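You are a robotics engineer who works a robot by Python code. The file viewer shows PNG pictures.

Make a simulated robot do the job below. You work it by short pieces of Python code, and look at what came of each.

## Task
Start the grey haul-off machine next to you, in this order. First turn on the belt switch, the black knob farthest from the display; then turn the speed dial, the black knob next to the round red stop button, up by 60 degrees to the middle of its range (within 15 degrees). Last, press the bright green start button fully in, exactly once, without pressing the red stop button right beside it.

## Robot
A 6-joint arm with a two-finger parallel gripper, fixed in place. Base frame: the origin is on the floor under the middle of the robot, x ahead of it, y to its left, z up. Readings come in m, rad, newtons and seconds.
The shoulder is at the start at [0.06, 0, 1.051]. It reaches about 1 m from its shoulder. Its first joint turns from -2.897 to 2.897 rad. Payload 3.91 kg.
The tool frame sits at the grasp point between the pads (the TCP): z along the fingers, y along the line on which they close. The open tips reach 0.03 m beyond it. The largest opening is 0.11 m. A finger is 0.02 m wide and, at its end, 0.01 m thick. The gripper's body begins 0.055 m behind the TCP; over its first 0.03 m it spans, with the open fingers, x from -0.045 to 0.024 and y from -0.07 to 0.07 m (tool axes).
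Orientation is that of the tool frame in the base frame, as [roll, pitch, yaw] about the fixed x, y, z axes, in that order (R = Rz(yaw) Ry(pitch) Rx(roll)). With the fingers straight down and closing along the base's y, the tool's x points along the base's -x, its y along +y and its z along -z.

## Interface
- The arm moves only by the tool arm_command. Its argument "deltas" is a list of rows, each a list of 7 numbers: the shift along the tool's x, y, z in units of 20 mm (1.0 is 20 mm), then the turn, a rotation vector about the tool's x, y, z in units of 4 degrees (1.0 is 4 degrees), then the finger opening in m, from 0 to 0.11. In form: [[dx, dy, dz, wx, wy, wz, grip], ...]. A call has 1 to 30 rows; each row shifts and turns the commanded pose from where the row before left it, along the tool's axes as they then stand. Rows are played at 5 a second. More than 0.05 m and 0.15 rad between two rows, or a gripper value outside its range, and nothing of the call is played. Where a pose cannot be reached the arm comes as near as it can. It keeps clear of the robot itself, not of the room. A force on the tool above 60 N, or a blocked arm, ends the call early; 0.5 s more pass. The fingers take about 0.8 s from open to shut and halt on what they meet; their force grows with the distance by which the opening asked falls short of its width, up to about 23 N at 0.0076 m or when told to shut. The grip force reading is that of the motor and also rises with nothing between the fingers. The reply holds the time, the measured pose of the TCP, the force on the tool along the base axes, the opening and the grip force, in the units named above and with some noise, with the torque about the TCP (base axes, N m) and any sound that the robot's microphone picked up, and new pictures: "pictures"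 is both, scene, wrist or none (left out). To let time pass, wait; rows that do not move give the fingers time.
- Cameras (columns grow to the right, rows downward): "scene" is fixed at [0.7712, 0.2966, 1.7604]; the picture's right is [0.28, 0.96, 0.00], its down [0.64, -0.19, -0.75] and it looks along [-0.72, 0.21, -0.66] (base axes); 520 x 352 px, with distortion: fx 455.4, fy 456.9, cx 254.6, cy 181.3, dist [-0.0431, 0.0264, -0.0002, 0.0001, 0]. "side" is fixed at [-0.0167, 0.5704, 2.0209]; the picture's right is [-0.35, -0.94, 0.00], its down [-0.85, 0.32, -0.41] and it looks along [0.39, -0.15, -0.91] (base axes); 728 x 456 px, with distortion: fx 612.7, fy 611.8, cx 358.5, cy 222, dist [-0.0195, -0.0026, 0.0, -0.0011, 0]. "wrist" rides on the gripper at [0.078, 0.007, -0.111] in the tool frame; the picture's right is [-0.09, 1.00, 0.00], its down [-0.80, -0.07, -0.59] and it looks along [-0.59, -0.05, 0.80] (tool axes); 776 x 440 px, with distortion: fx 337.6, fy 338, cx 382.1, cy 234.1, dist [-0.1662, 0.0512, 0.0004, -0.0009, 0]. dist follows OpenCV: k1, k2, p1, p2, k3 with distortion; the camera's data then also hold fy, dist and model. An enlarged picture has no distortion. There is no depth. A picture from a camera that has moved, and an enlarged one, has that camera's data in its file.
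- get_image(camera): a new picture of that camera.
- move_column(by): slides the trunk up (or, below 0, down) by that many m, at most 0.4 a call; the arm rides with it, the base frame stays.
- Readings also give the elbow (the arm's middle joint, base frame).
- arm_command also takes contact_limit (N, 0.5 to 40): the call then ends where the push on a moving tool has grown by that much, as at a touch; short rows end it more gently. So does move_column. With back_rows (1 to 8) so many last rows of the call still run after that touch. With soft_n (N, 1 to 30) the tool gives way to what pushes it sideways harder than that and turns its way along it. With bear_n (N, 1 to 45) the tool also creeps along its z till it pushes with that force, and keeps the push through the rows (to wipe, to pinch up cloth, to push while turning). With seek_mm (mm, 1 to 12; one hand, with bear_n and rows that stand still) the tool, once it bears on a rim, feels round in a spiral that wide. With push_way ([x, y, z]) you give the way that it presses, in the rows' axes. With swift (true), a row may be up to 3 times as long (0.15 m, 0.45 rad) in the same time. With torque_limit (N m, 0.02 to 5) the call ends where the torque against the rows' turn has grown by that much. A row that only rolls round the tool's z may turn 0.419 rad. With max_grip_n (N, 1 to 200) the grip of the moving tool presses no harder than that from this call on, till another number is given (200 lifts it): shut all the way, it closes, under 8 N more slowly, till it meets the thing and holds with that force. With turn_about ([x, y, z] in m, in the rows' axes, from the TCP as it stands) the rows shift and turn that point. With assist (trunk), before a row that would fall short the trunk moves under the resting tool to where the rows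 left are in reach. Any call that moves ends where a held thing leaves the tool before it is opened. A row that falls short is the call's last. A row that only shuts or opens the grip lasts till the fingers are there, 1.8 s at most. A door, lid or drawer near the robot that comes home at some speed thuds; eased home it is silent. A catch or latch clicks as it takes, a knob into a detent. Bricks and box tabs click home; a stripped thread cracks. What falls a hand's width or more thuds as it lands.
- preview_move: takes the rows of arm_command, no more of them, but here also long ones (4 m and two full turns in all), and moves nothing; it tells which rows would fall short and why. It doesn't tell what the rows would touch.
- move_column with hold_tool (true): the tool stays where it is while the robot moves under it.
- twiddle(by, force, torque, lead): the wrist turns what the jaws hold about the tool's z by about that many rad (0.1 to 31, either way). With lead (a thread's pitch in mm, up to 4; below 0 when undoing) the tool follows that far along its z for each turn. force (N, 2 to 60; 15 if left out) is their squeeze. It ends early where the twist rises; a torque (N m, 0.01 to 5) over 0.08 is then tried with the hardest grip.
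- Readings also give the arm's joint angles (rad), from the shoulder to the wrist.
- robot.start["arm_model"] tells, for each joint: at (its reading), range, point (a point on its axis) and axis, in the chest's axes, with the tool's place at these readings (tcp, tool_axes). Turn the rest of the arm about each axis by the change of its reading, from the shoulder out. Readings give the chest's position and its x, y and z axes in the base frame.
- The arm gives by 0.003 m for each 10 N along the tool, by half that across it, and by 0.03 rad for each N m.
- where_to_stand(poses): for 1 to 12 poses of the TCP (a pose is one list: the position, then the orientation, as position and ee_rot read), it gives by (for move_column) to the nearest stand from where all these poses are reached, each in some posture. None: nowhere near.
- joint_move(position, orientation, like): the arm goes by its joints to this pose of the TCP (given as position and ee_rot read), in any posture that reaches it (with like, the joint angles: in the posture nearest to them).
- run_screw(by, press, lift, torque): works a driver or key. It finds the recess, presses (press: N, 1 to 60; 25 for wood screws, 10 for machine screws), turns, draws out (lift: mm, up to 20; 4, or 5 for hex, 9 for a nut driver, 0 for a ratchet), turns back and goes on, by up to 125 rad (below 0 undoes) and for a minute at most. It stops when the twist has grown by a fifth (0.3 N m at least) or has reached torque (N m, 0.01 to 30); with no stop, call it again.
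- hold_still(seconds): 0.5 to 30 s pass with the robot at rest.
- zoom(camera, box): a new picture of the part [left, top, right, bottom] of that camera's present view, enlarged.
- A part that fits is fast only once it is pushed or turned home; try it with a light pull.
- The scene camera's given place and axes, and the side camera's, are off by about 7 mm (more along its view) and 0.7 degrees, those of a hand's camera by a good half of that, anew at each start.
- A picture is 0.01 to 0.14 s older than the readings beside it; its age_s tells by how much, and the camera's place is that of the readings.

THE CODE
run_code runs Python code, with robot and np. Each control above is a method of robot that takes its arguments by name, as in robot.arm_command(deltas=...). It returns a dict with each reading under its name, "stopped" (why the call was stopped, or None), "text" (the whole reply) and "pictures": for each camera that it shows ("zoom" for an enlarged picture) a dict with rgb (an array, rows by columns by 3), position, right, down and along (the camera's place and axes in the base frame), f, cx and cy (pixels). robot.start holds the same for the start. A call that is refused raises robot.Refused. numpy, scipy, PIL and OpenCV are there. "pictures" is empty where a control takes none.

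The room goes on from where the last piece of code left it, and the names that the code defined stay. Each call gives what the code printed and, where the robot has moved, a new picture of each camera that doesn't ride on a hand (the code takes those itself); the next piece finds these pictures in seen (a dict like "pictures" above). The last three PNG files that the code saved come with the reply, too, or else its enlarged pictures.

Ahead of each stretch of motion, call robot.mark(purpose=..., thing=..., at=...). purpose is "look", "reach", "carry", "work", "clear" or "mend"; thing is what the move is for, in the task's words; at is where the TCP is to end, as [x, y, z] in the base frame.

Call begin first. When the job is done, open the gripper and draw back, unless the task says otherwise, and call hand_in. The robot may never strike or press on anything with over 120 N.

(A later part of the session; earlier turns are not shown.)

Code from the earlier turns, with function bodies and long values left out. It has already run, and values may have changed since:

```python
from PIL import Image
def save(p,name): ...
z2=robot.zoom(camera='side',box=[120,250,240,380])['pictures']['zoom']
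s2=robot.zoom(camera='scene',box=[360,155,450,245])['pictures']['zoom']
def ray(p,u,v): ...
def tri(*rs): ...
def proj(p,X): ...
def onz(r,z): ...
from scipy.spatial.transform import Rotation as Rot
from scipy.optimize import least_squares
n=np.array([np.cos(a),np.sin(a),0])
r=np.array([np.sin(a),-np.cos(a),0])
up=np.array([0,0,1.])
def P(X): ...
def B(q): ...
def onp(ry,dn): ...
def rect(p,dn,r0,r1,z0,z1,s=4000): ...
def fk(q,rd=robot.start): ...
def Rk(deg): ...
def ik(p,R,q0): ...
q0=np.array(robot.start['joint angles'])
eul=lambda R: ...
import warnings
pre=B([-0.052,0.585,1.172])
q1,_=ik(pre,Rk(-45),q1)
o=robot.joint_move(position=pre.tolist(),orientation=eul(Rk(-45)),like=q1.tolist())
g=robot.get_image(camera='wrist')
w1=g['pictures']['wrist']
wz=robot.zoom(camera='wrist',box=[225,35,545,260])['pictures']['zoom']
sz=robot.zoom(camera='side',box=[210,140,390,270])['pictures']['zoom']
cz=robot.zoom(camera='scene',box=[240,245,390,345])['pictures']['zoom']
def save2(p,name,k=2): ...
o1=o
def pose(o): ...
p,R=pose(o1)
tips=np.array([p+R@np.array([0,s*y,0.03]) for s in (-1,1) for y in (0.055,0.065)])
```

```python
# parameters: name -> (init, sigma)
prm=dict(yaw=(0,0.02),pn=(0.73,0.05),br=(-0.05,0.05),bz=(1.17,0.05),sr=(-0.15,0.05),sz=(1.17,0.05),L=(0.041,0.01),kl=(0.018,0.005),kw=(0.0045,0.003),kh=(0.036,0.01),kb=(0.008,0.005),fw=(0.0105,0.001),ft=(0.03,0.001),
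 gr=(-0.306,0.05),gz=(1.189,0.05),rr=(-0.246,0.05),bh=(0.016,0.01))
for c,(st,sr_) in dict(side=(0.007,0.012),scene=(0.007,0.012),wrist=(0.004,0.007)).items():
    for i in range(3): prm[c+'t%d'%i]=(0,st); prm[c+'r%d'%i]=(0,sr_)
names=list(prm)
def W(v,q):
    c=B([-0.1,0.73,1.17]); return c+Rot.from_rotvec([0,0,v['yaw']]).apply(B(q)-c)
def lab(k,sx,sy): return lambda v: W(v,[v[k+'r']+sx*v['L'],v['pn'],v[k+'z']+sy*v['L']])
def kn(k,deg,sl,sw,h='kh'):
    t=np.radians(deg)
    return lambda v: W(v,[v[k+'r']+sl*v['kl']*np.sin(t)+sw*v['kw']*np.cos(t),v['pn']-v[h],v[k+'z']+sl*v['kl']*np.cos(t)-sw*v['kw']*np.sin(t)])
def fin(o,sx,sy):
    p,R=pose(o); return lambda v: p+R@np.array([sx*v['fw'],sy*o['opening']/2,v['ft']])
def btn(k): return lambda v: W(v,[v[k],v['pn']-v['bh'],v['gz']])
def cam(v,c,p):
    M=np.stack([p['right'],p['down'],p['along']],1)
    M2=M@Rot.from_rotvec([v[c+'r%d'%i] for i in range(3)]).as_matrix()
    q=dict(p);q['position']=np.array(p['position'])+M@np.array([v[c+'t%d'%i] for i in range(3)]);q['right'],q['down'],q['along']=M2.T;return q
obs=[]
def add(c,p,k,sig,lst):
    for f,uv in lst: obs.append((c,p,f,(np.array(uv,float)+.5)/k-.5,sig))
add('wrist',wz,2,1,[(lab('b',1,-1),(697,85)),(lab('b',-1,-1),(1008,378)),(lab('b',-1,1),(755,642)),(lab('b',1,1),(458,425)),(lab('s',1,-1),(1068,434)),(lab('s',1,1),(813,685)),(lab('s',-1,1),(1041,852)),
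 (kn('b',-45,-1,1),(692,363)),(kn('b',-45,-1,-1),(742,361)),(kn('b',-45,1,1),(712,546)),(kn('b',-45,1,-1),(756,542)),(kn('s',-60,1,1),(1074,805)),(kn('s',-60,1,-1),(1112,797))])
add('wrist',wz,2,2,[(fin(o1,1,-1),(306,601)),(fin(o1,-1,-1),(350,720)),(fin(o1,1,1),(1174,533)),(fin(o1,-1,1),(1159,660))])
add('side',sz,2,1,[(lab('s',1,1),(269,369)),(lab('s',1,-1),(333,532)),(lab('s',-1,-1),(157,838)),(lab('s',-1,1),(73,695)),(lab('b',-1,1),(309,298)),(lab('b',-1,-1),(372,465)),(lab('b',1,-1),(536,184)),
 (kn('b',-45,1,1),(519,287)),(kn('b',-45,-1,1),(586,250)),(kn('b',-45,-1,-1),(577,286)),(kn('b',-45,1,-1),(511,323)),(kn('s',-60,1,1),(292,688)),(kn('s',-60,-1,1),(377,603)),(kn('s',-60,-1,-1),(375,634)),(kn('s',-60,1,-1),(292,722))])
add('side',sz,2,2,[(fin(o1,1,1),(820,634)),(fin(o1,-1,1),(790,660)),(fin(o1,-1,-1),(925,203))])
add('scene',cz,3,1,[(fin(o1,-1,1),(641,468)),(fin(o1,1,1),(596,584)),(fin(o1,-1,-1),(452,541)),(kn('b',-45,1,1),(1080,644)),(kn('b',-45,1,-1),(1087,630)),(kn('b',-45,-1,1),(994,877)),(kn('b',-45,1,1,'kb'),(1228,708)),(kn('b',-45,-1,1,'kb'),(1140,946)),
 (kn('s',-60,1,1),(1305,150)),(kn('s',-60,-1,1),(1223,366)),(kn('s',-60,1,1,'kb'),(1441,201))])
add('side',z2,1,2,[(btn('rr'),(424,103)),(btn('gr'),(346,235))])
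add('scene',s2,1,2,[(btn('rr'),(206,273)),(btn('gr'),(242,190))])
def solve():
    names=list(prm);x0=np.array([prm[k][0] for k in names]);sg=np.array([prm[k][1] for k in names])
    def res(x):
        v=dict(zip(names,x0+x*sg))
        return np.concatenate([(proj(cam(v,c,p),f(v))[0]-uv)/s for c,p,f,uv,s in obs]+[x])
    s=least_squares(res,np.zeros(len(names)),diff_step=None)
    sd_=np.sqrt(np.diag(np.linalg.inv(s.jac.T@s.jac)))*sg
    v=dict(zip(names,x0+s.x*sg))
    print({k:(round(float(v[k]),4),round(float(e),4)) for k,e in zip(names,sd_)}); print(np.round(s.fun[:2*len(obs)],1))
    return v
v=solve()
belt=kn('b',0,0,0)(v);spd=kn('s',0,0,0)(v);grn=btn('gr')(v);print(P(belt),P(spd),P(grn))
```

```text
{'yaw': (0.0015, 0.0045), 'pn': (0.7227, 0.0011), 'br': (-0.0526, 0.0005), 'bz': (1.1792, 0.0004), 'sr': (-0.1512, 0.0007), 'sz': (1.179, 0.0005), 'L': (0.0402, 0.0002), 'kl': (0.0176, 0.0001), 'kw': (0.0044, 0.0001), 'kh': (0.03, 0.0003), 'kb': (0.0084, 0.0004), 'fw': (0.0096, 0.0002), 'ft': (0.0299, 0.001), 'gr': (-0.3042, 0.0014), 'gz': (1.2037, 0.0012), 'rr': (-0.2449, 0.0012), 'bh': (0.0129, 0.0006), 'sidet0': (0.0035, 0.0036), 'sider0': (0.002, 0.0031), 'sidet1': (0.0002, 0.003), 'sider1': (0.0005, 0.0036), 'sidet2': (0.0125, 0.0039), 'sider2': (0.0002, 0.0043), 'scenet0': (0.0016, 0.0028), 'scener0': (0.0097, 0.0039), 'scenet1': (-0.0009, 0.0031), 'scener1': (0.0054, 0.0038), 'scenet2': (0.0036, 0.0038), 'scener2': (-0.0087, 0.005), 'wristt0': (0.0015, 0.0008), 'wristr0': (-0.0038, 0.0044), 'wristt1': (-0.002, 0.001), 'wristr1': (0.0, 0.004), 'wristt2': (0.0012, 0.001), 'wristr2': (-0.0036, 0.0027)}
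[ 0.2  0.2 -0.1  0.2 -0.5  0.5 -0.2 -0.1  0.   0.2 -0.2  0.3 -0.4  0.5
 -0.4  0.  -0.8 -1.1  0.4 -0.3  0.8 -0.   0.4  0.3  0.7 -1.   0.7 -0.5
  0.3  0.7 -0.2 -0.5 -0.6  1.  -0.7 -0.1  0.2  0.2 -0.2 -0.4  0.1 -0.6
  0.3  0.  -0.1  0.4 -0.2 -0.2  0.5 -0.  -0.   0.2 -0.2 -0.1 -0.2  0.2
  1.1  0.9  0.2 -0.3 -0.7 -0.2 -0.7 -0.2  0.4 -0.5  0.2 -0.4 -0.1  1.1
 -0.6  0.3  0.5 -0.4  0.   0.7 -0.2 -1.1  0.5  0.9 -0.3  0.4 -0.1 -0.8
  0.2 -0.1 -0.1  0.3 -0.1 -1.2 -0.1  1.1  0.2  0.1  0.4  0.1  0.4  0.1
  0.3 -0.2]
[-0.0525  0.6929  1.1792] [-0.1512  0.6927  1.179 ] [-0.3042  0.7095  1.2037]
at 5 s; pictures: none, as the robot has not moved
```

```python
def rows_from(p,R,path):
    rows=[]
    for pp,RR,g in path:
        rows.append(list(R.T@(pp-p)/0.02)+list(np.degrees(Rot.from_matrix(R.T@RR).as_rotvec())/4)+[float(g)]); p,R=pp,RR
    return [[float(x) for x in rw] for rw in rows]
def sm(s): s=np.clip(s,0,1); return s*s*(3-2*s)
def ang(o):
    x=-pose(o)[1][:,0]; return np.degrees(np.arctan2(x@r,x[2]))
def rep(o): print(o['text']); print('panel',P(o['position']),'angle',round(ang(o),1),'F',P(o['contact_force']),'T',P(o['ft_torque']),'stopped',o['stopped'])
p,R=pose(o1); a0=P(p); a1=np.array([-0.0525,0.679,1.179]); N=8
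path=[]
for i in range(1,N+1):
    s=i/N; q=a0+(a1-a0)*np.array([sm(s*1.6),sm(s),sm(s*1.6)]); path.append((B(q),Rk(-45),0.11+(0.03-0.11)*min(1,i/4)))
robot.mark(purpose='reach',thing='belt switch',at=B(a1).tolist())
o=robot.arm_command(deltas=rows_from(p,R,path),pictures='wrist'); rep(o); o2=o
wz2=robot.zoom(camera='wrist',box=[260,110,500,290])['pictures']['zoom']; save2(wz2,'wz2.png')
cz2=robot.zoom(camera='scene',box=[300,270,400,350])['pictures']['zoom']; save2(cz2,'cz2.png')
print(proj(cam(v,'wrist',wz2),np.array([kn('b',-45,a_,b_)(v) for a_ in (1,-1) for b_ in (1,-1)]))*2)
```

```text
time: 7.0
position: [0.4398, 0.5172, 1.1781]
ee_rot: [-1.578, 0.782, -0.785]
contact_force: [-0.3, -0.4, -0.8]
ft_torque: [0.02, 0.0, 0.02]
opening: 0.0303
grasp_force: 0.1
joint angles: [-1.129, 0.541, 0.0, 1.595, 0.588, -0.649, -1.276]
elbow: [0.135, 0.1619, 1.4449]
joints allow a turn about the tool's z of: [4.189, -1.745]
trunk travel left (down, up): [-0.466, 0.074]
chest position: [-0.0001, 0.0012, 1.0511]
chest axes: [[1.0, 0.0, -0.0002], [0.0, 1.0, -0.0014], [0.0002, 0.0014, 1.0]]
panel [-0.053   0.6768  1.1781] angle -45.2 F [ 0.0694 -0.4952 -0.8   ] T [0.0142 0.0141 0.02  ] stopped None
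[[734.4044 640.9736]
 [823.1458 635.1327]
 [692.2853 314.9314]
 [794.4882 307.137 ]]
at 7 s; pictures: scene, side, wz2.png, cz2.png
```

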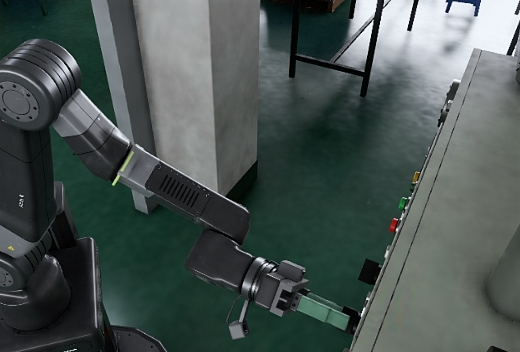

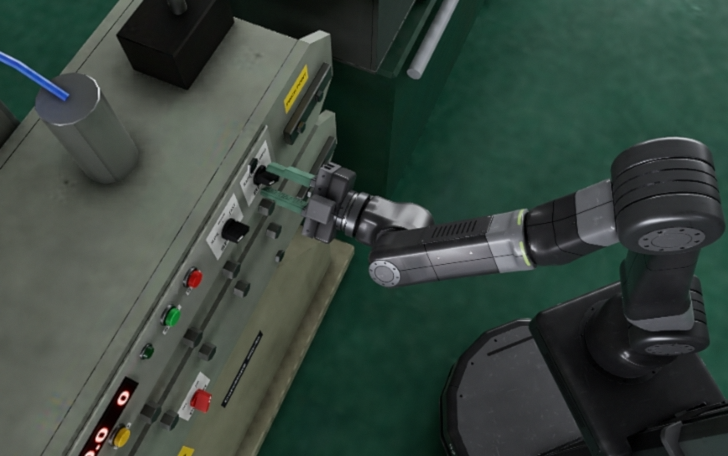

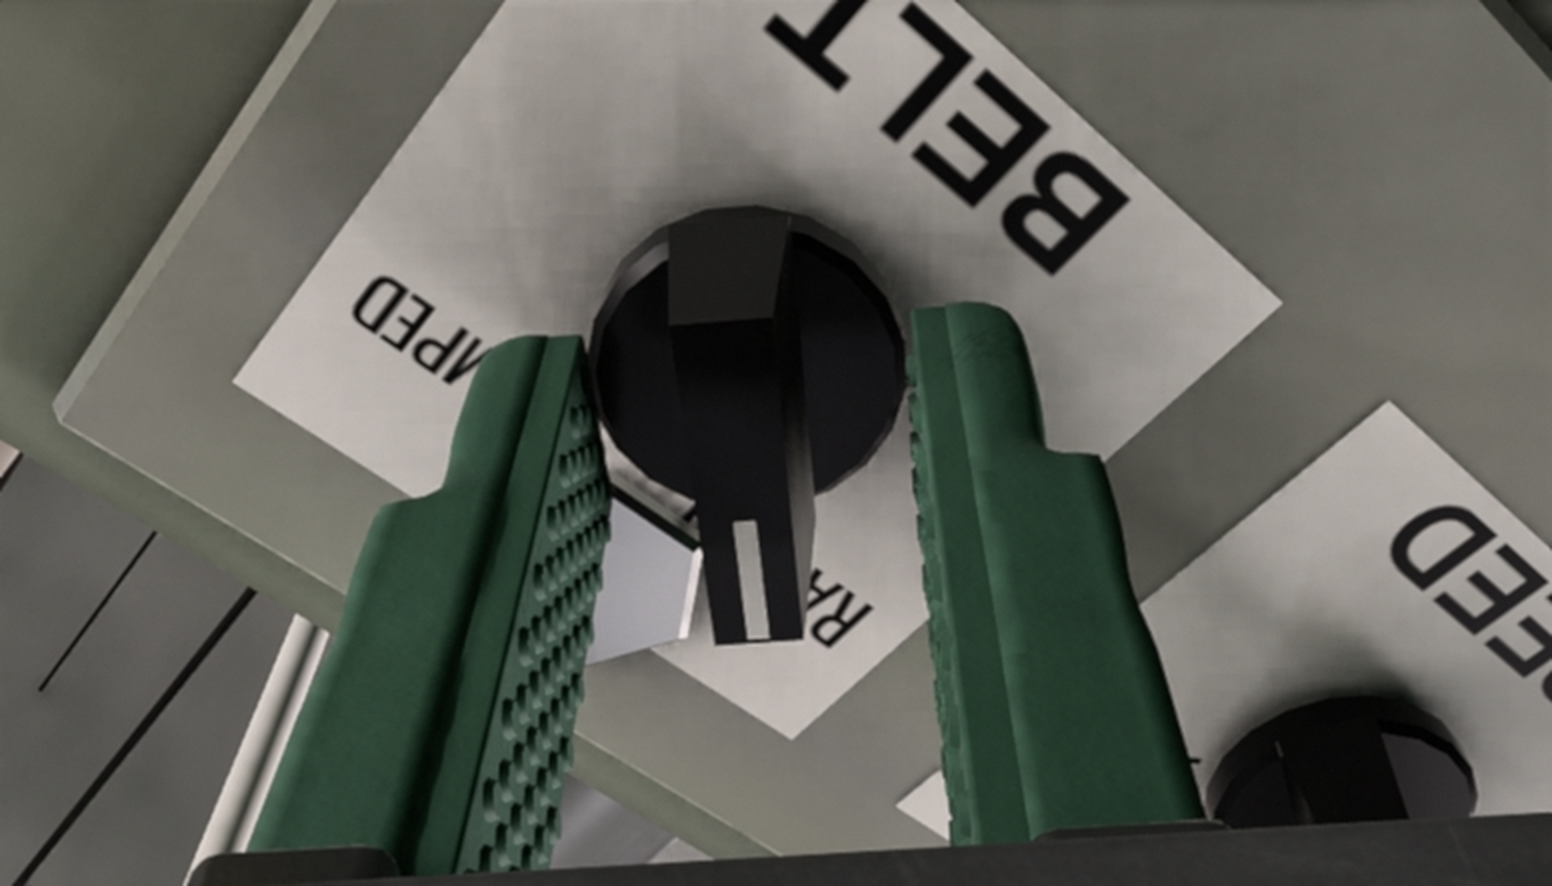

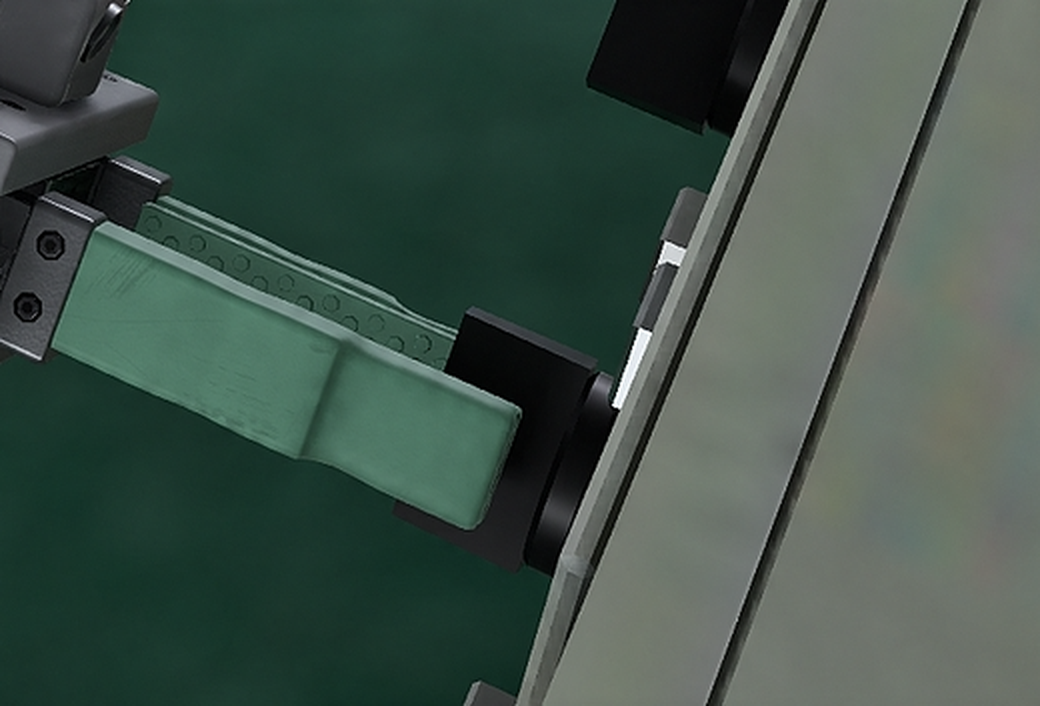

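```python
add('wrist',wz2,2,2,[(lab('b',-1,-1),(1283,302)),(lab('b',-1,1),(792,740)),(lab('b',1,1),(233,382)),(lab('s',1,-1),(1389,400)),(lab('s',1,1),(895,806)),
 (kn('b',-45,-1,1),(670,325)),(kn('b',-45,-1,-1),(773,317)),(kn('b',-45,1,1),(715,645)),(kn('b',-45,1,-1),(804,640)),(kn('b',-45,-1,1,'kb'),(668,226)),(kn('b',-45,-1,-1,'kb'),(791,216))][:9])
add('wrist',wz2,2,2,[(fin(o2,1,-1),(581,336)),(fin(o2,1,1),(913,310)),(fin(o2,-1,-1),(612,490))])
add('scene',cz2,2,2,[(fin(o2,-1,-1),(523,409))])
v=solve()
belt=kn('b',0,0,0)(v);spd=kn('s',0,0,0)(v);grn=btn('gr')(v);print(P(belt),P(spd),P(grn))
p,R=pose(o2);print(R.T@(belt-p))
for i in range(4):
    g=robot.get_image(camera='wrist'); print({k:g[k] for k in g if k not in('pictures',)}, g['pictures']['wrist']['position'])
print(wz2['position'],o2['pictures']['wrist']['position'])
```

```text
{'yaw': (-0.0038, 0.003), 'pn': (0.7224, 0.001), 'br': (-0.0522, 0.0003), 'bz': (1.1796, 0.0003), 'sr': (-0.1503, 0.0005), 'sz': (1.1798, 0.0003), 'L': (0.0401, 0.0001), 'kl': (0.0175, 0.0001), 'kw': (0.0044, 0.0001), 'kh': (0.0298, 0.0002), 'kb': (0.0083, 0.0004), 'fw': (0.0094, 0.0002), 'ft': (0.0298, 0.001), 'gr': (-0.3026, 0.0011), 'gz': (1.2047, 0.0011), 'rr': (-0.2436, 0.001), 'bh': (0.0131, 0.0006), 'sidet0': (0.0015, 0.0034), 'sider0': (0.0006, 0.003), 'sidet1': (-0.001, 0.003), 'sider1': (0.0022, 0.0035), 'sidet2': (0.0161, 0.0033), 'sider2': (0.0051, 0.0032), 'scenet0': (-0.0006, 0.0027), 'scener0': (0.0098, 0.0036), 'scenet1': (-0.0007, 0.0029), 'scener1': (0.0088, 0.0034), 'scenet2': (0.0055, 0.0029), 'scener2': (-0.0081, 0.0035), 'wristt0': (0.0057, 0.0003), 'wristr0': (-0.0075, 0.002), 'wristt1': (-0.0026, 0.0007), 'wristr1': (-0.017, 0.0018), 'wristt2': (0.0012, 0.0009), 'wristr2': (-0.0107, 0.0018)}
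[-0.4  0.6  0.2  0.1  0.2 -0.2  0.7 -0.4 -0.4  0.4 -0.2 -0.2 -0.   0.1
 -1.6  0.6 -2.  -0.5 -0.3 -0.3  0.1 -0.  -0.5  0.4  0.  -0.7 -1.2 -0.5
 -1.5 -0.1 -2.4  0.4 -2.5  1.3 -0.8 -0.4  0.3 -0.2 -0.2 -0.6 -0.  -0.6
  0.1  0.4 -0.   0.6 -0.2 -0.2  0.5  0.2 -0.   0.3 -0.3  0.1 -0.3  0.5
  1.1  0.7  0.2 -0.6 -0.8 -0.4 -0.7 -0.3  0.6 -0.2  0.6 -0.1 -0.   0.9
 -1.   0.9  0.4 -0.5  0.2  1.6 -0.3 -1.4  0.4  0.6 -0.5 -0.2 -0.1 -0.9
 -0.  -0.4  0.2  0.4  0.  -1.4  0.3  1.4  0.3  0.   0.6  0.1  0.5 -0.
  0.6 -0.1  2.2 -0.   1.   0.1  0.1 -0.8  2.   0.4  0.9  0.5 -0.5 -0.7
 -0.7 -0.6 -0.  -0.  -0.1 -0.1  3.5 -0.9 -0.2 -0.2  3.1  1.9  0.   0.1]
[-0.0524  0.6924  1.1796] [-0.1505  0.6928  1.1798] [-0.3027  0.7101  1.2047]
[-0.0007 -0.0015  0.0155]
{'stopped': None, 'text': 'taken', 'taken': ''} [0.3968 0.4035 1.1199]
{'stopped': None, 'text': 'taken', 'taken': ''} [0.3968 0.4035 1.1199]
{'stopped': None, 'text': 'taken', 'taken': ''} [0.3968 0.4035 1.1199]
{'stopped': None, 'text': 'taken', 'taken': ''} [0.3968 0.4035 1.1199]
[0.3968 0.4035 1.1199] [0.3968 0.4035 1.1199]
at 7 s; pictures: none, as the robot has not moved
```

```python
robot.mark(purpose='reach',thing='belt switch',at=(belt-0.0135*n).tolist())
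o=robot.arm_command(deltas=[[-0.0007/0.02,-0.0013/0.02,0.002/0.02,0,0,0,0.016],[0,0,0,0,0,0,0.0]]); rep(o)
```

```text
time: 8.2
position: [0.4412, 0.52, 1.1797]
ee_rot: [-1.569, 0.786, -0.781]
contact_force: [-0.3, -0.1, -0.2]
ft_torque: [0.07, -0.12, 0.21]
opening: 0.0112
grasp_force: 22.8
joint angles: [-1.127, 0.545, 0.0, 1.59, 0.583, -0.651, -1.267]
elbow: [0.1373, 0.1626, 1.4421]
joints allow a turn about the tool's z of: [4.189, -1.745]
trunk travel left (down, up): [-0.466, 0.074]
chest position: [-0.0001, 0.0013, 1.0511]
chest axes: [[1.0, 0.0, -0.0003], [0.0, 1.0, -0.0015], [0.0003, 0.0015, 1.0]]
panel [-0.0539  0.6798  1.1797] angle -45.0 F [-0.1422 -0.2825 -0.2   ] T [ 0.1343 -0.0357  0.21  ] stopped None
at 8 s; pictures: scene, side
```

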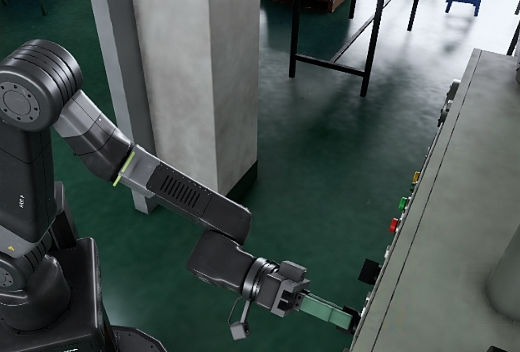

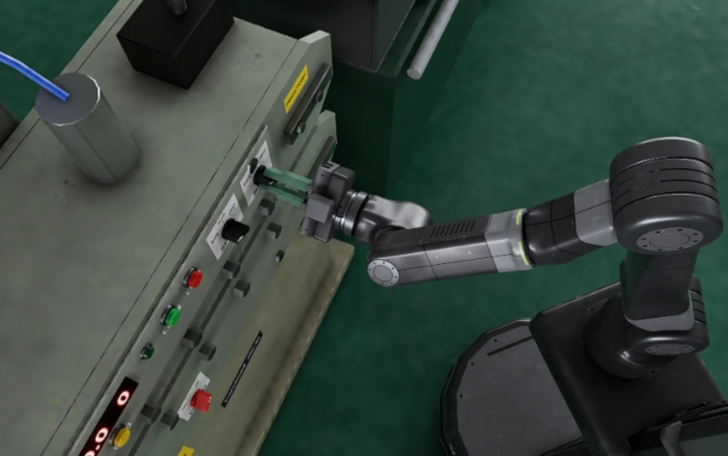

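```python
wz3=robot.zoom(camera='wrist',box=[260,110,500,290])['pictures']['zoom']; save2(wz3,'wz3.png')
def tool_from_cam(pc):
    M=np.stack([pc['right'],pc['down'],pc['along']],1)
    p0,R0=pose(o2); M0=np.stack([wz2['right'],wz2['down'],wz2['along']],1)
    R=M@M0.T@R0; return np.array(pc['position'])-R@(R0.T@(wz2['position']-p0)),R
print(P(tool_from_cam(wz3)[0]),P(tool_from_cam(wz)[0]),P(o1['position']))
```

```text
[-0.0531  0.6791  1.1788] [-0.0521  0.5838  1.17  ] [-0.0512  0.5851  1.1717]
at 8 s; pictures: wz3.png
```

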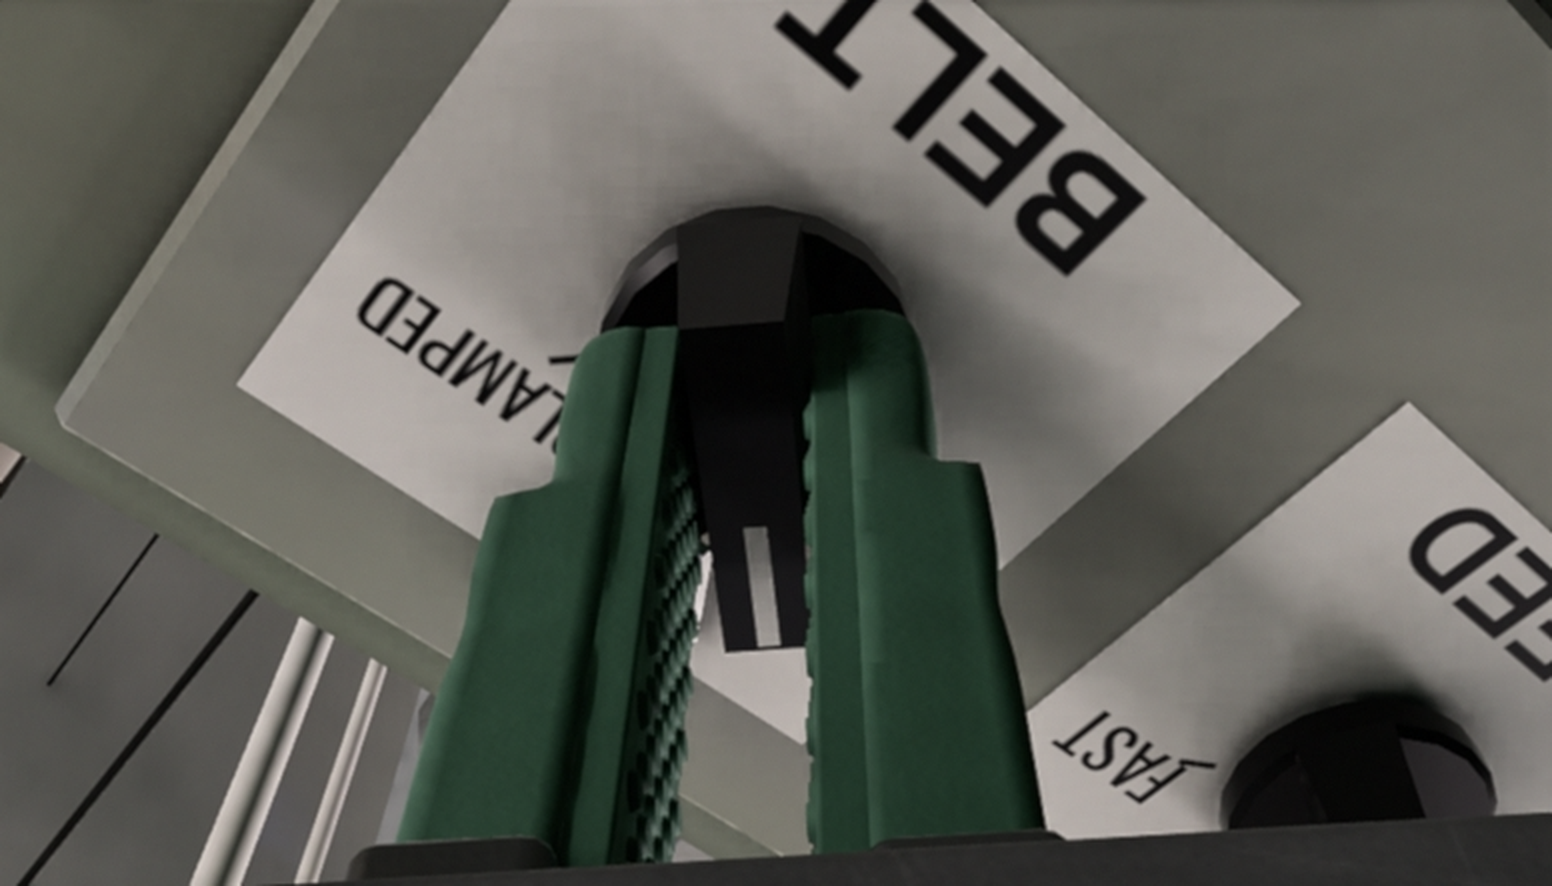

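```python
robot.mark(purpose='work',thing='belt switch',at=(belt-0.0135*n).tolist())
steps=[5,9,11,11,11,11,11,9,6,4,2]
o=robot.arm_command(deltas=[[0,0,0,0,0,s/4,0.0] for s in steps],torque_limit=0.6); rep(o); o4=o
wz4=robot.zoom(camera='wrist',box=[260,110,500,290])['pictures']['zoom']; save2(wz4,'wz4.png')
```

```text
time: 10.6
position: [0.4411, 0.52, 1.18]
ee_rot: [1.578, 0.788, 2.368]
contact_force: [-2.7, 0.9, 0.4]
ft_torque: [0.02, -0.06, -0.04]
opening: 0.0112
grasp_force: 22.7
joint angles: [-1.126, 0.539, 0.0, 1.588, 0.59, -0.637, 0.293]
elbow: [0.1385, 0.1587, 1.445]
joints allow a turn about the tool's z of: [2.618, -3.316]
trunk travel left (down, up): [-0.466, 0.074]
chest position: [0.0007, 0.0022, 1.0515]
chest axes: [[1.0, 0.0, -0.0001], [0.0, 1.0, -0.0018], [0.0001, 0.0018, 1.0]]
heard: click
panel [-0.054   0.6797  1.18  ] angle 44.8 F [-2.5489 -1.2661  0.4   ] T [ 0.0565 -0.0284 -0.04  ] stopped None
at 11 s; pictures: scene, side, wz4.png
```

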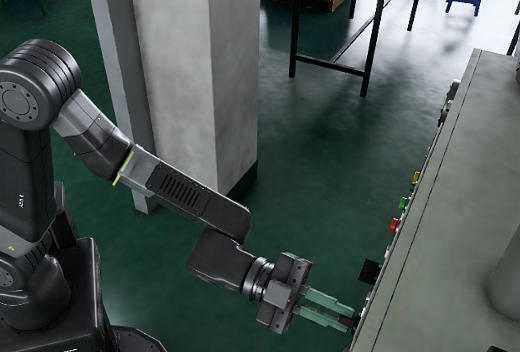

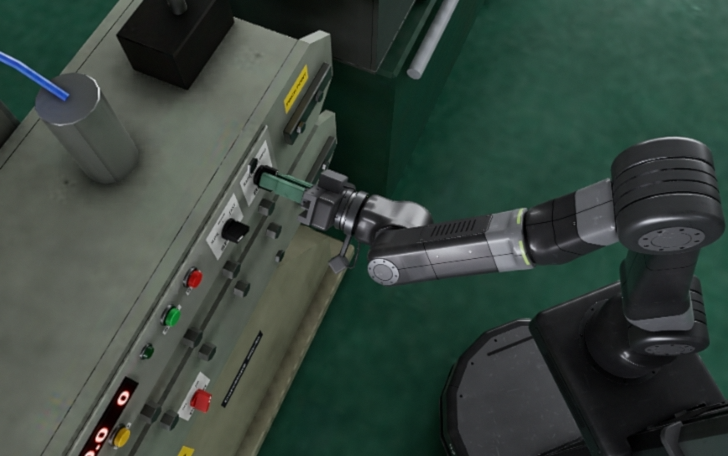

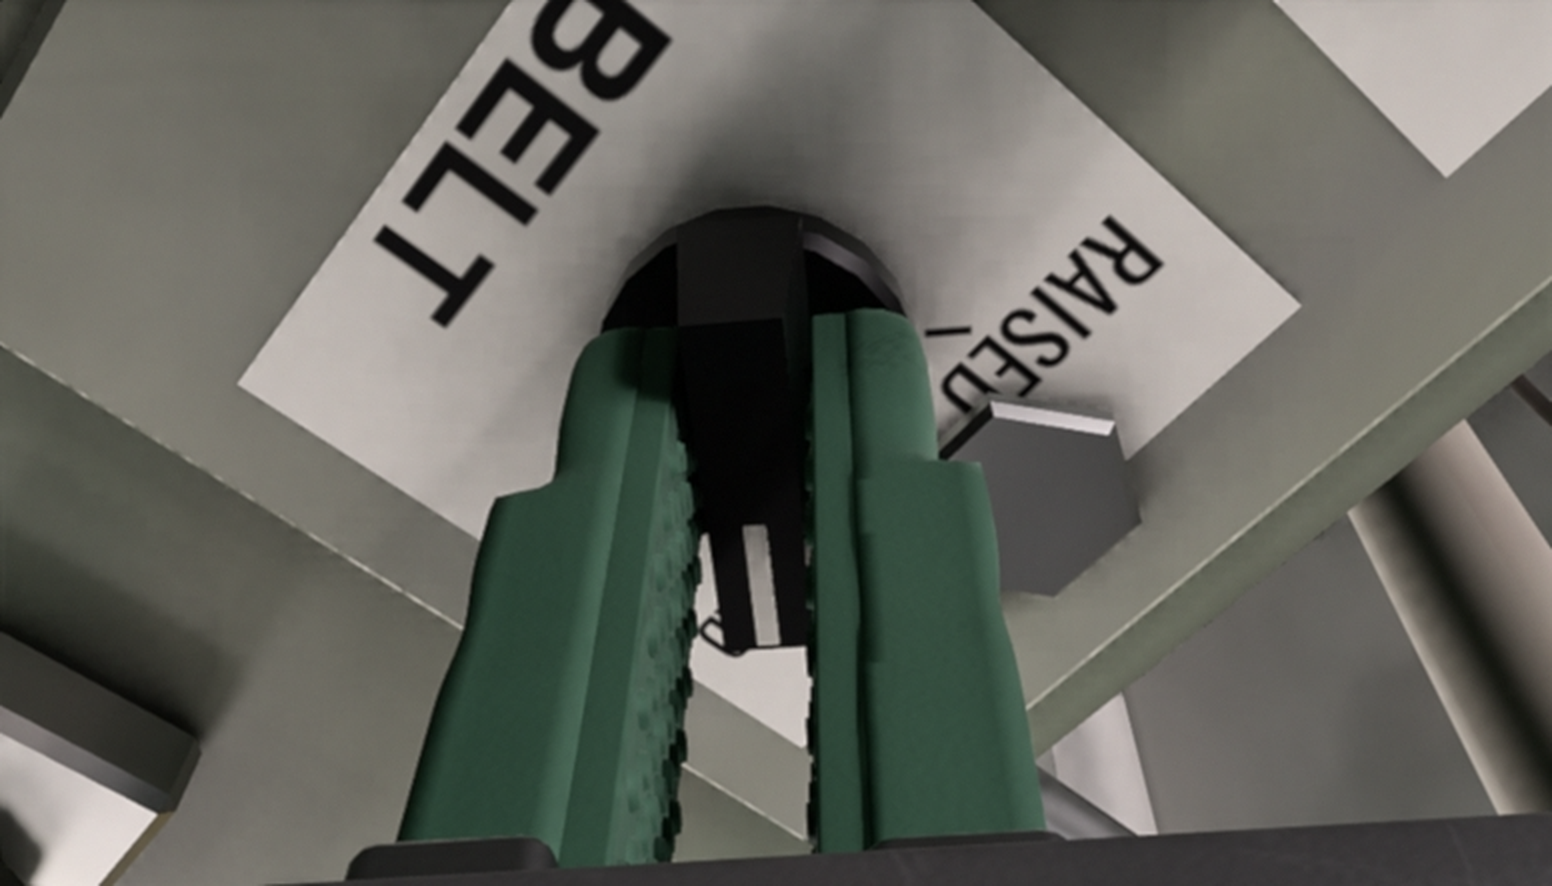

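```python
c0=np.array([-0.0533,0.6795,1.1795])
c1=c0+[0,-0.032,0]
robot.mark(purpose='clear',thing='belt switch',at=B(c1).tolist())
path=[(B(c0),Rk(45),0.03)]+[(B(c0+(c1-c0)*s),Rk(45),0.03) for s in (0.25,0.65,1)]
o=robot.arm_command(deltas=rows_from(B(c0),Rk(45),path)); rep(o)
if o['stopped'] is None:
    c2=c0+[-0.0982,0,0]
    robot.mark(purpose='reach',thing='speed dial',at=B(c2).tolist())
    path=[];N=13
    for i in range(1,N+1):
        s=i/N; path.append((B(c1+[-0.0982*sm(s),-0.012*np.sin(np.pi*s),0]),Rk(45-105*s),0.03))
    for s in (0.25,0.55,0.85,1): path.append((B(c2+[0,-0.032*(1-s),0]),Rk(-60),0.03))
    o=robot.arm_command(deltas=rows_from(B(c1),Rk(45),path)); rep(o); o5=o
    wz5=robot.zoom(camera='wrist',box=[260,110,500,290])['pictures']['zoom']; save2(wz5,'wz5.png')
    z5=robot.zoom(camera='side',box=[190,120,310,270])['pictures']['zoom']; save(z5,'z5.png')
```

```text
time: 12.2
position: [0.42, 0.4971, 1.1803]
ee_rot: [1.57, 0.783, 2.359]
contact_force: [0.7, 0.1, -0.5]
ft_torque: [-0.01, -0.01, -0.02]
opening: 0.0301
grasp_force: 0.0
joint angles: [-1.152, 0.487, 0.0, 1.679, 0.593, -0.688, 0.307]
elbow: [0.1229, 0.1458, 1.4556]
joints allow a turn about the tool's z of: [2.618, -3.316]
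trunk travel left (down, up): [-0.466, 0.074]
chest position: [0.0007, 0.0017, 1.0515]
chest axes: [[1.0, 0.0, -0.0001], [0.0, 1.0, -0.0012], [0.0001, 0.0012, 1.0]]
panel [-0.0528  0.6486  1.1803] angle 45.1 F [ 0.4257  0.5646 -0.5   ] T [-0.     -0.0141 -0.02  ] stopped None
time: 16.1
position: [0.3735, 0.5888, 1.1796]
ee_rot: [-1.571, 0.521, -0.78]
contact_force: [-0.3, 1.0, 0.2]
ft_torque: [0.01, 0.01, -0.02]
opening: 0.0301
grasp_force: 0.0
joint angles: [-1.295, 0.588, 0.0, 1.461, 0.873, -0.681, -1.796]
elbow: [0.1128, 0.1918, 1.434]
joints allow a turn about the tool's z of: [4.712, -1.222]
trunk travel left (down, up): [-0.466, 0.074]
chest position: [0.0007, 0.0021, 1.0515]
chest axes: [[1.0, 0.0, -0.0001], [0.0, 1.0, -0.0016], [0.0001, 0.0016, 1.0]]
panel [-0.1505  0.6808  1.1796] angle -60.1 F [-0.9179  0.4974  0.2   ] T [ 0.      0.0141 -0.02  ] stopped None
at 16 s; pictures: scene, side, wz5.png, z5.png
```

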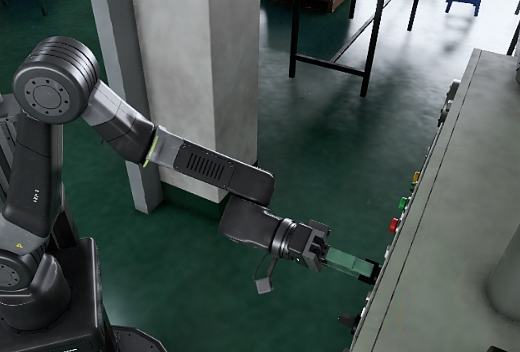

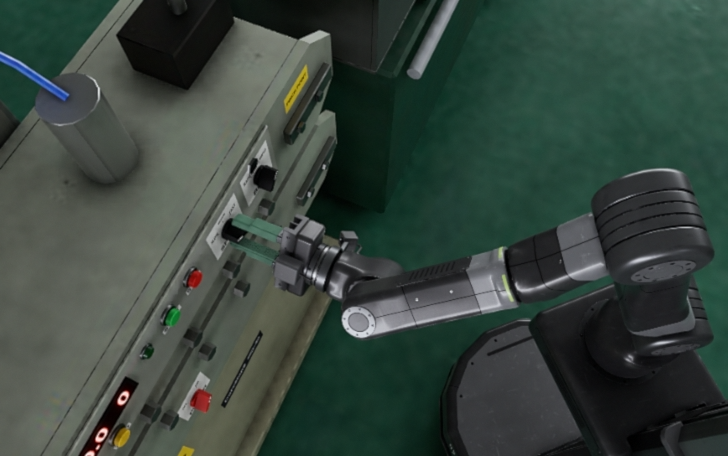

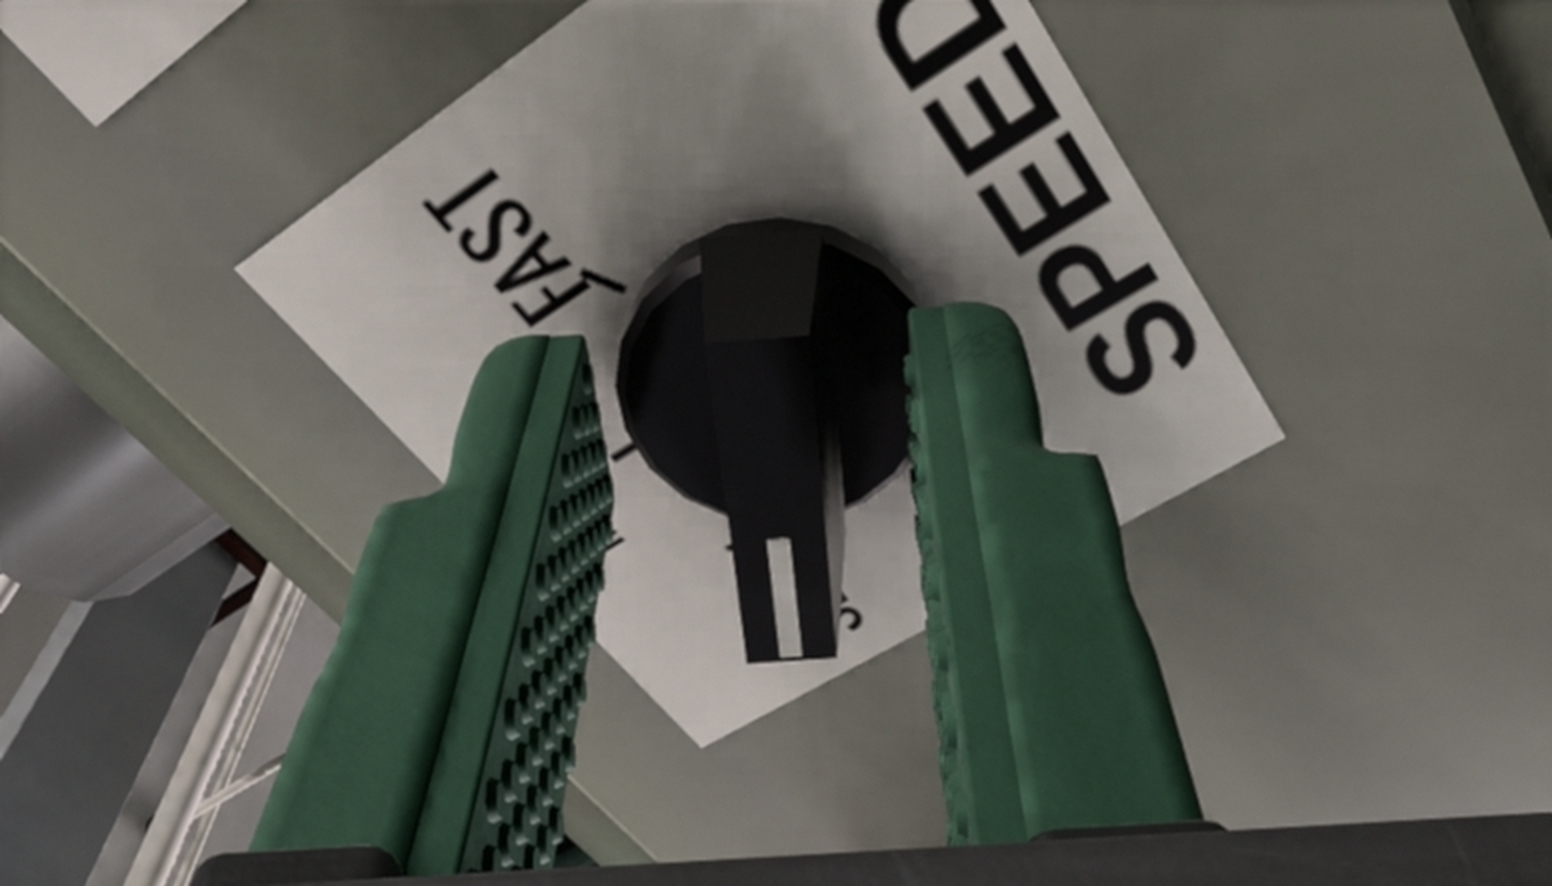

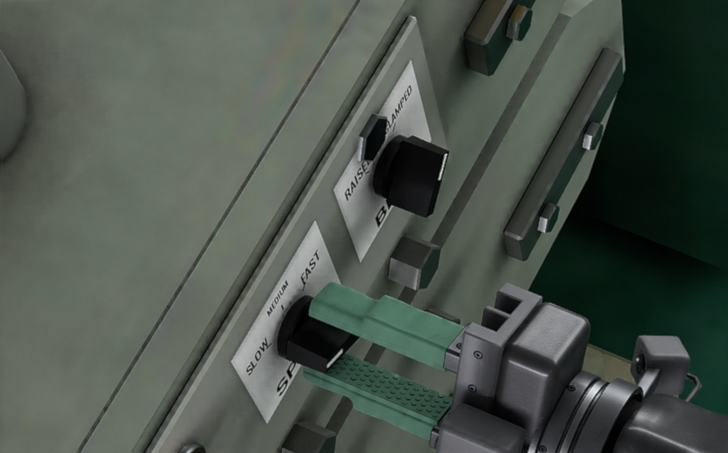

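```python
p2,R2=pose(o2); cw=cam(v,'wrist',wz2); ct=dict(cw); ct['position']=R2.T@(cw['position']-p2)
for k in ('right','down','along'): ct[k]=R2.T@cw[k]
def knob_in_tool(deg,labs,face):
    Rt=Rk(deg)
    pts=[Rt.T@(sx*v['L']*r+sy*v['L']*up+v['kh']*n) for (sx,sy),_ in labs]+[np.array([-sl*v['kl'],-sw*v['kw'],0]) for (sl,sw),_ in face]
    uv=(np.array([u for _,u in labs+face],float)+.5)/2-.5
    s=least_squares(lambda t:(proj(ct,np.array(pts)+t)-uv).ravel(),[0,0,0.014]); return s.x,np.abs(s.fun).max()
print(knob_in_tool(-45,[((-1,-1),(1301,303)),((1,1),(237,384))],[((-1,1),(680,329)),((-1,-1),(785,321)),((1,1),(724,652))]))
print(knob_in_tool(45,[((-1,1),(1301,305)),((1,-1),(238,383))],[((-1,1),(678,326)),((-1,-1),(783,318)),((1,1),(723,650))]))
print(knob_in_tool(-60,[((-1,-1),(1286,436)),((1,1),(235,268)),((-1,1),(702,748))],[((-1,1),(706,345)),((-1,-1),(809,336)),((1,1),(748,663)),((1,-1),(837,657))]))
```

```text
(array([-0.0007, -0.0007,  0.0145]), np.float64(2.828075824217251))
(array([-0.0007, -0.0008,  0.0147]), np.float64(2.2094949064186835))
(array([-0.0022,  0.0013,  0.0144]), np.float64(3.266353464924066))
at 16 s; pictures: none, as the robot has not moved
```

```python
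p,R=pose(o5); d=np.array([-0.0016,0.0020,0]); tgt=p+R@d
robot.mark(purpose='reach',thing='speed dial',at=tgt.tolist())
o=robot.arm_command(deltas=[list(d/0.02)+[0,0,0,0.016],[0,0,0,0,0,0,0.0]]); rep(o)
if o['stopped'] is None and 0.009<o['opening']<0.014 and np.linalg.norm(o['contact_force'])<8:
    robot.mark(purpose='work',thing='speed dial',at=tgt.tolist())
    o=robot.arm_command(deltas=[[0,0,0,0,0,s/4,0.0] for s in (5,9,11,11,10,7,5,2)],torque_limit=0.6); rep(o); o6=o
wz6=robot.zoom(camera='wrist',box=[260,110,500,290])['pictures']['zoom']; save2(wz6,'wz6.png')
w6=robot.get_image(camera='wrist')['pictures']['wrist']; save2(w6,'w6.png')
```

```text
time: 16.7
position: [0.3706, 0.5913, 1.1806]
ee_rot: [-1.571, 0.521, -0.78]
contact_force: [-0.4, 0.7, -0.4]
ft_torque: [0.06, -0.01, -0.01]
opening: 0.0111
grasp_force: 22.6
joint angles: [-1.299, 0.592, 0.0, 1.457, 0.878, -0.684, -1.801]
elbow: [0.1113, 0.1936, 1.438]
joints allow a turn about the tool's z of: [4.712, -1.222]
trunk travel left (down, up): [-0.466, 0.074]
chest position: [0.0007, 0.0023, 1.0515]
chest axes: [[1.0, 0.0, -0.0001], [0.0, 1.0, -0.0018], [0.0001, 0.0018, 1.0]]
panel [-0.1543  0.6806  1.1806] angle -60.1 F [-0.7773  0.2142 -0.4   ] T [ 0.0496  0.0352 -0.01  ] stopped None
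time: 18.8
position: [0.3709, 0.591, 1.1808]
ee_rot: [0.771, 1.567, 1.557]
contact_force: [0.2, -0.6, 1.9]
ft_torque: [0.07, -0.09, 0.07]
opening: 0.0111
grasp_force: 23.1
joint angles: [-1.3, 0.593, 0.0, 1.456, 0.881, -0.689, -0.75]
elbow: [0.1147, 0.193, 1.4367]
joints allow a turn about the tool's z of: [3.665, -2.269]
trunk travel left (down, up): [-0.466, 0.074]
chest position: [0.0006, 0.0019, 1.0515]
chest axes: [[1.0, 0.0, 0.0], [0.0, 1.0, -0.0015], [0.0, 0.0015, 1.0]]
heard: click
panel [-0.1539  0.6806  1.1808] angle 0.2 F [ 0.5649 -0.2843  1.9   ] T [ 0.1131 -0.0144  0.07  ] stopped None
at 19 s; pictures: scene, side, wz6.png, w6.png
```

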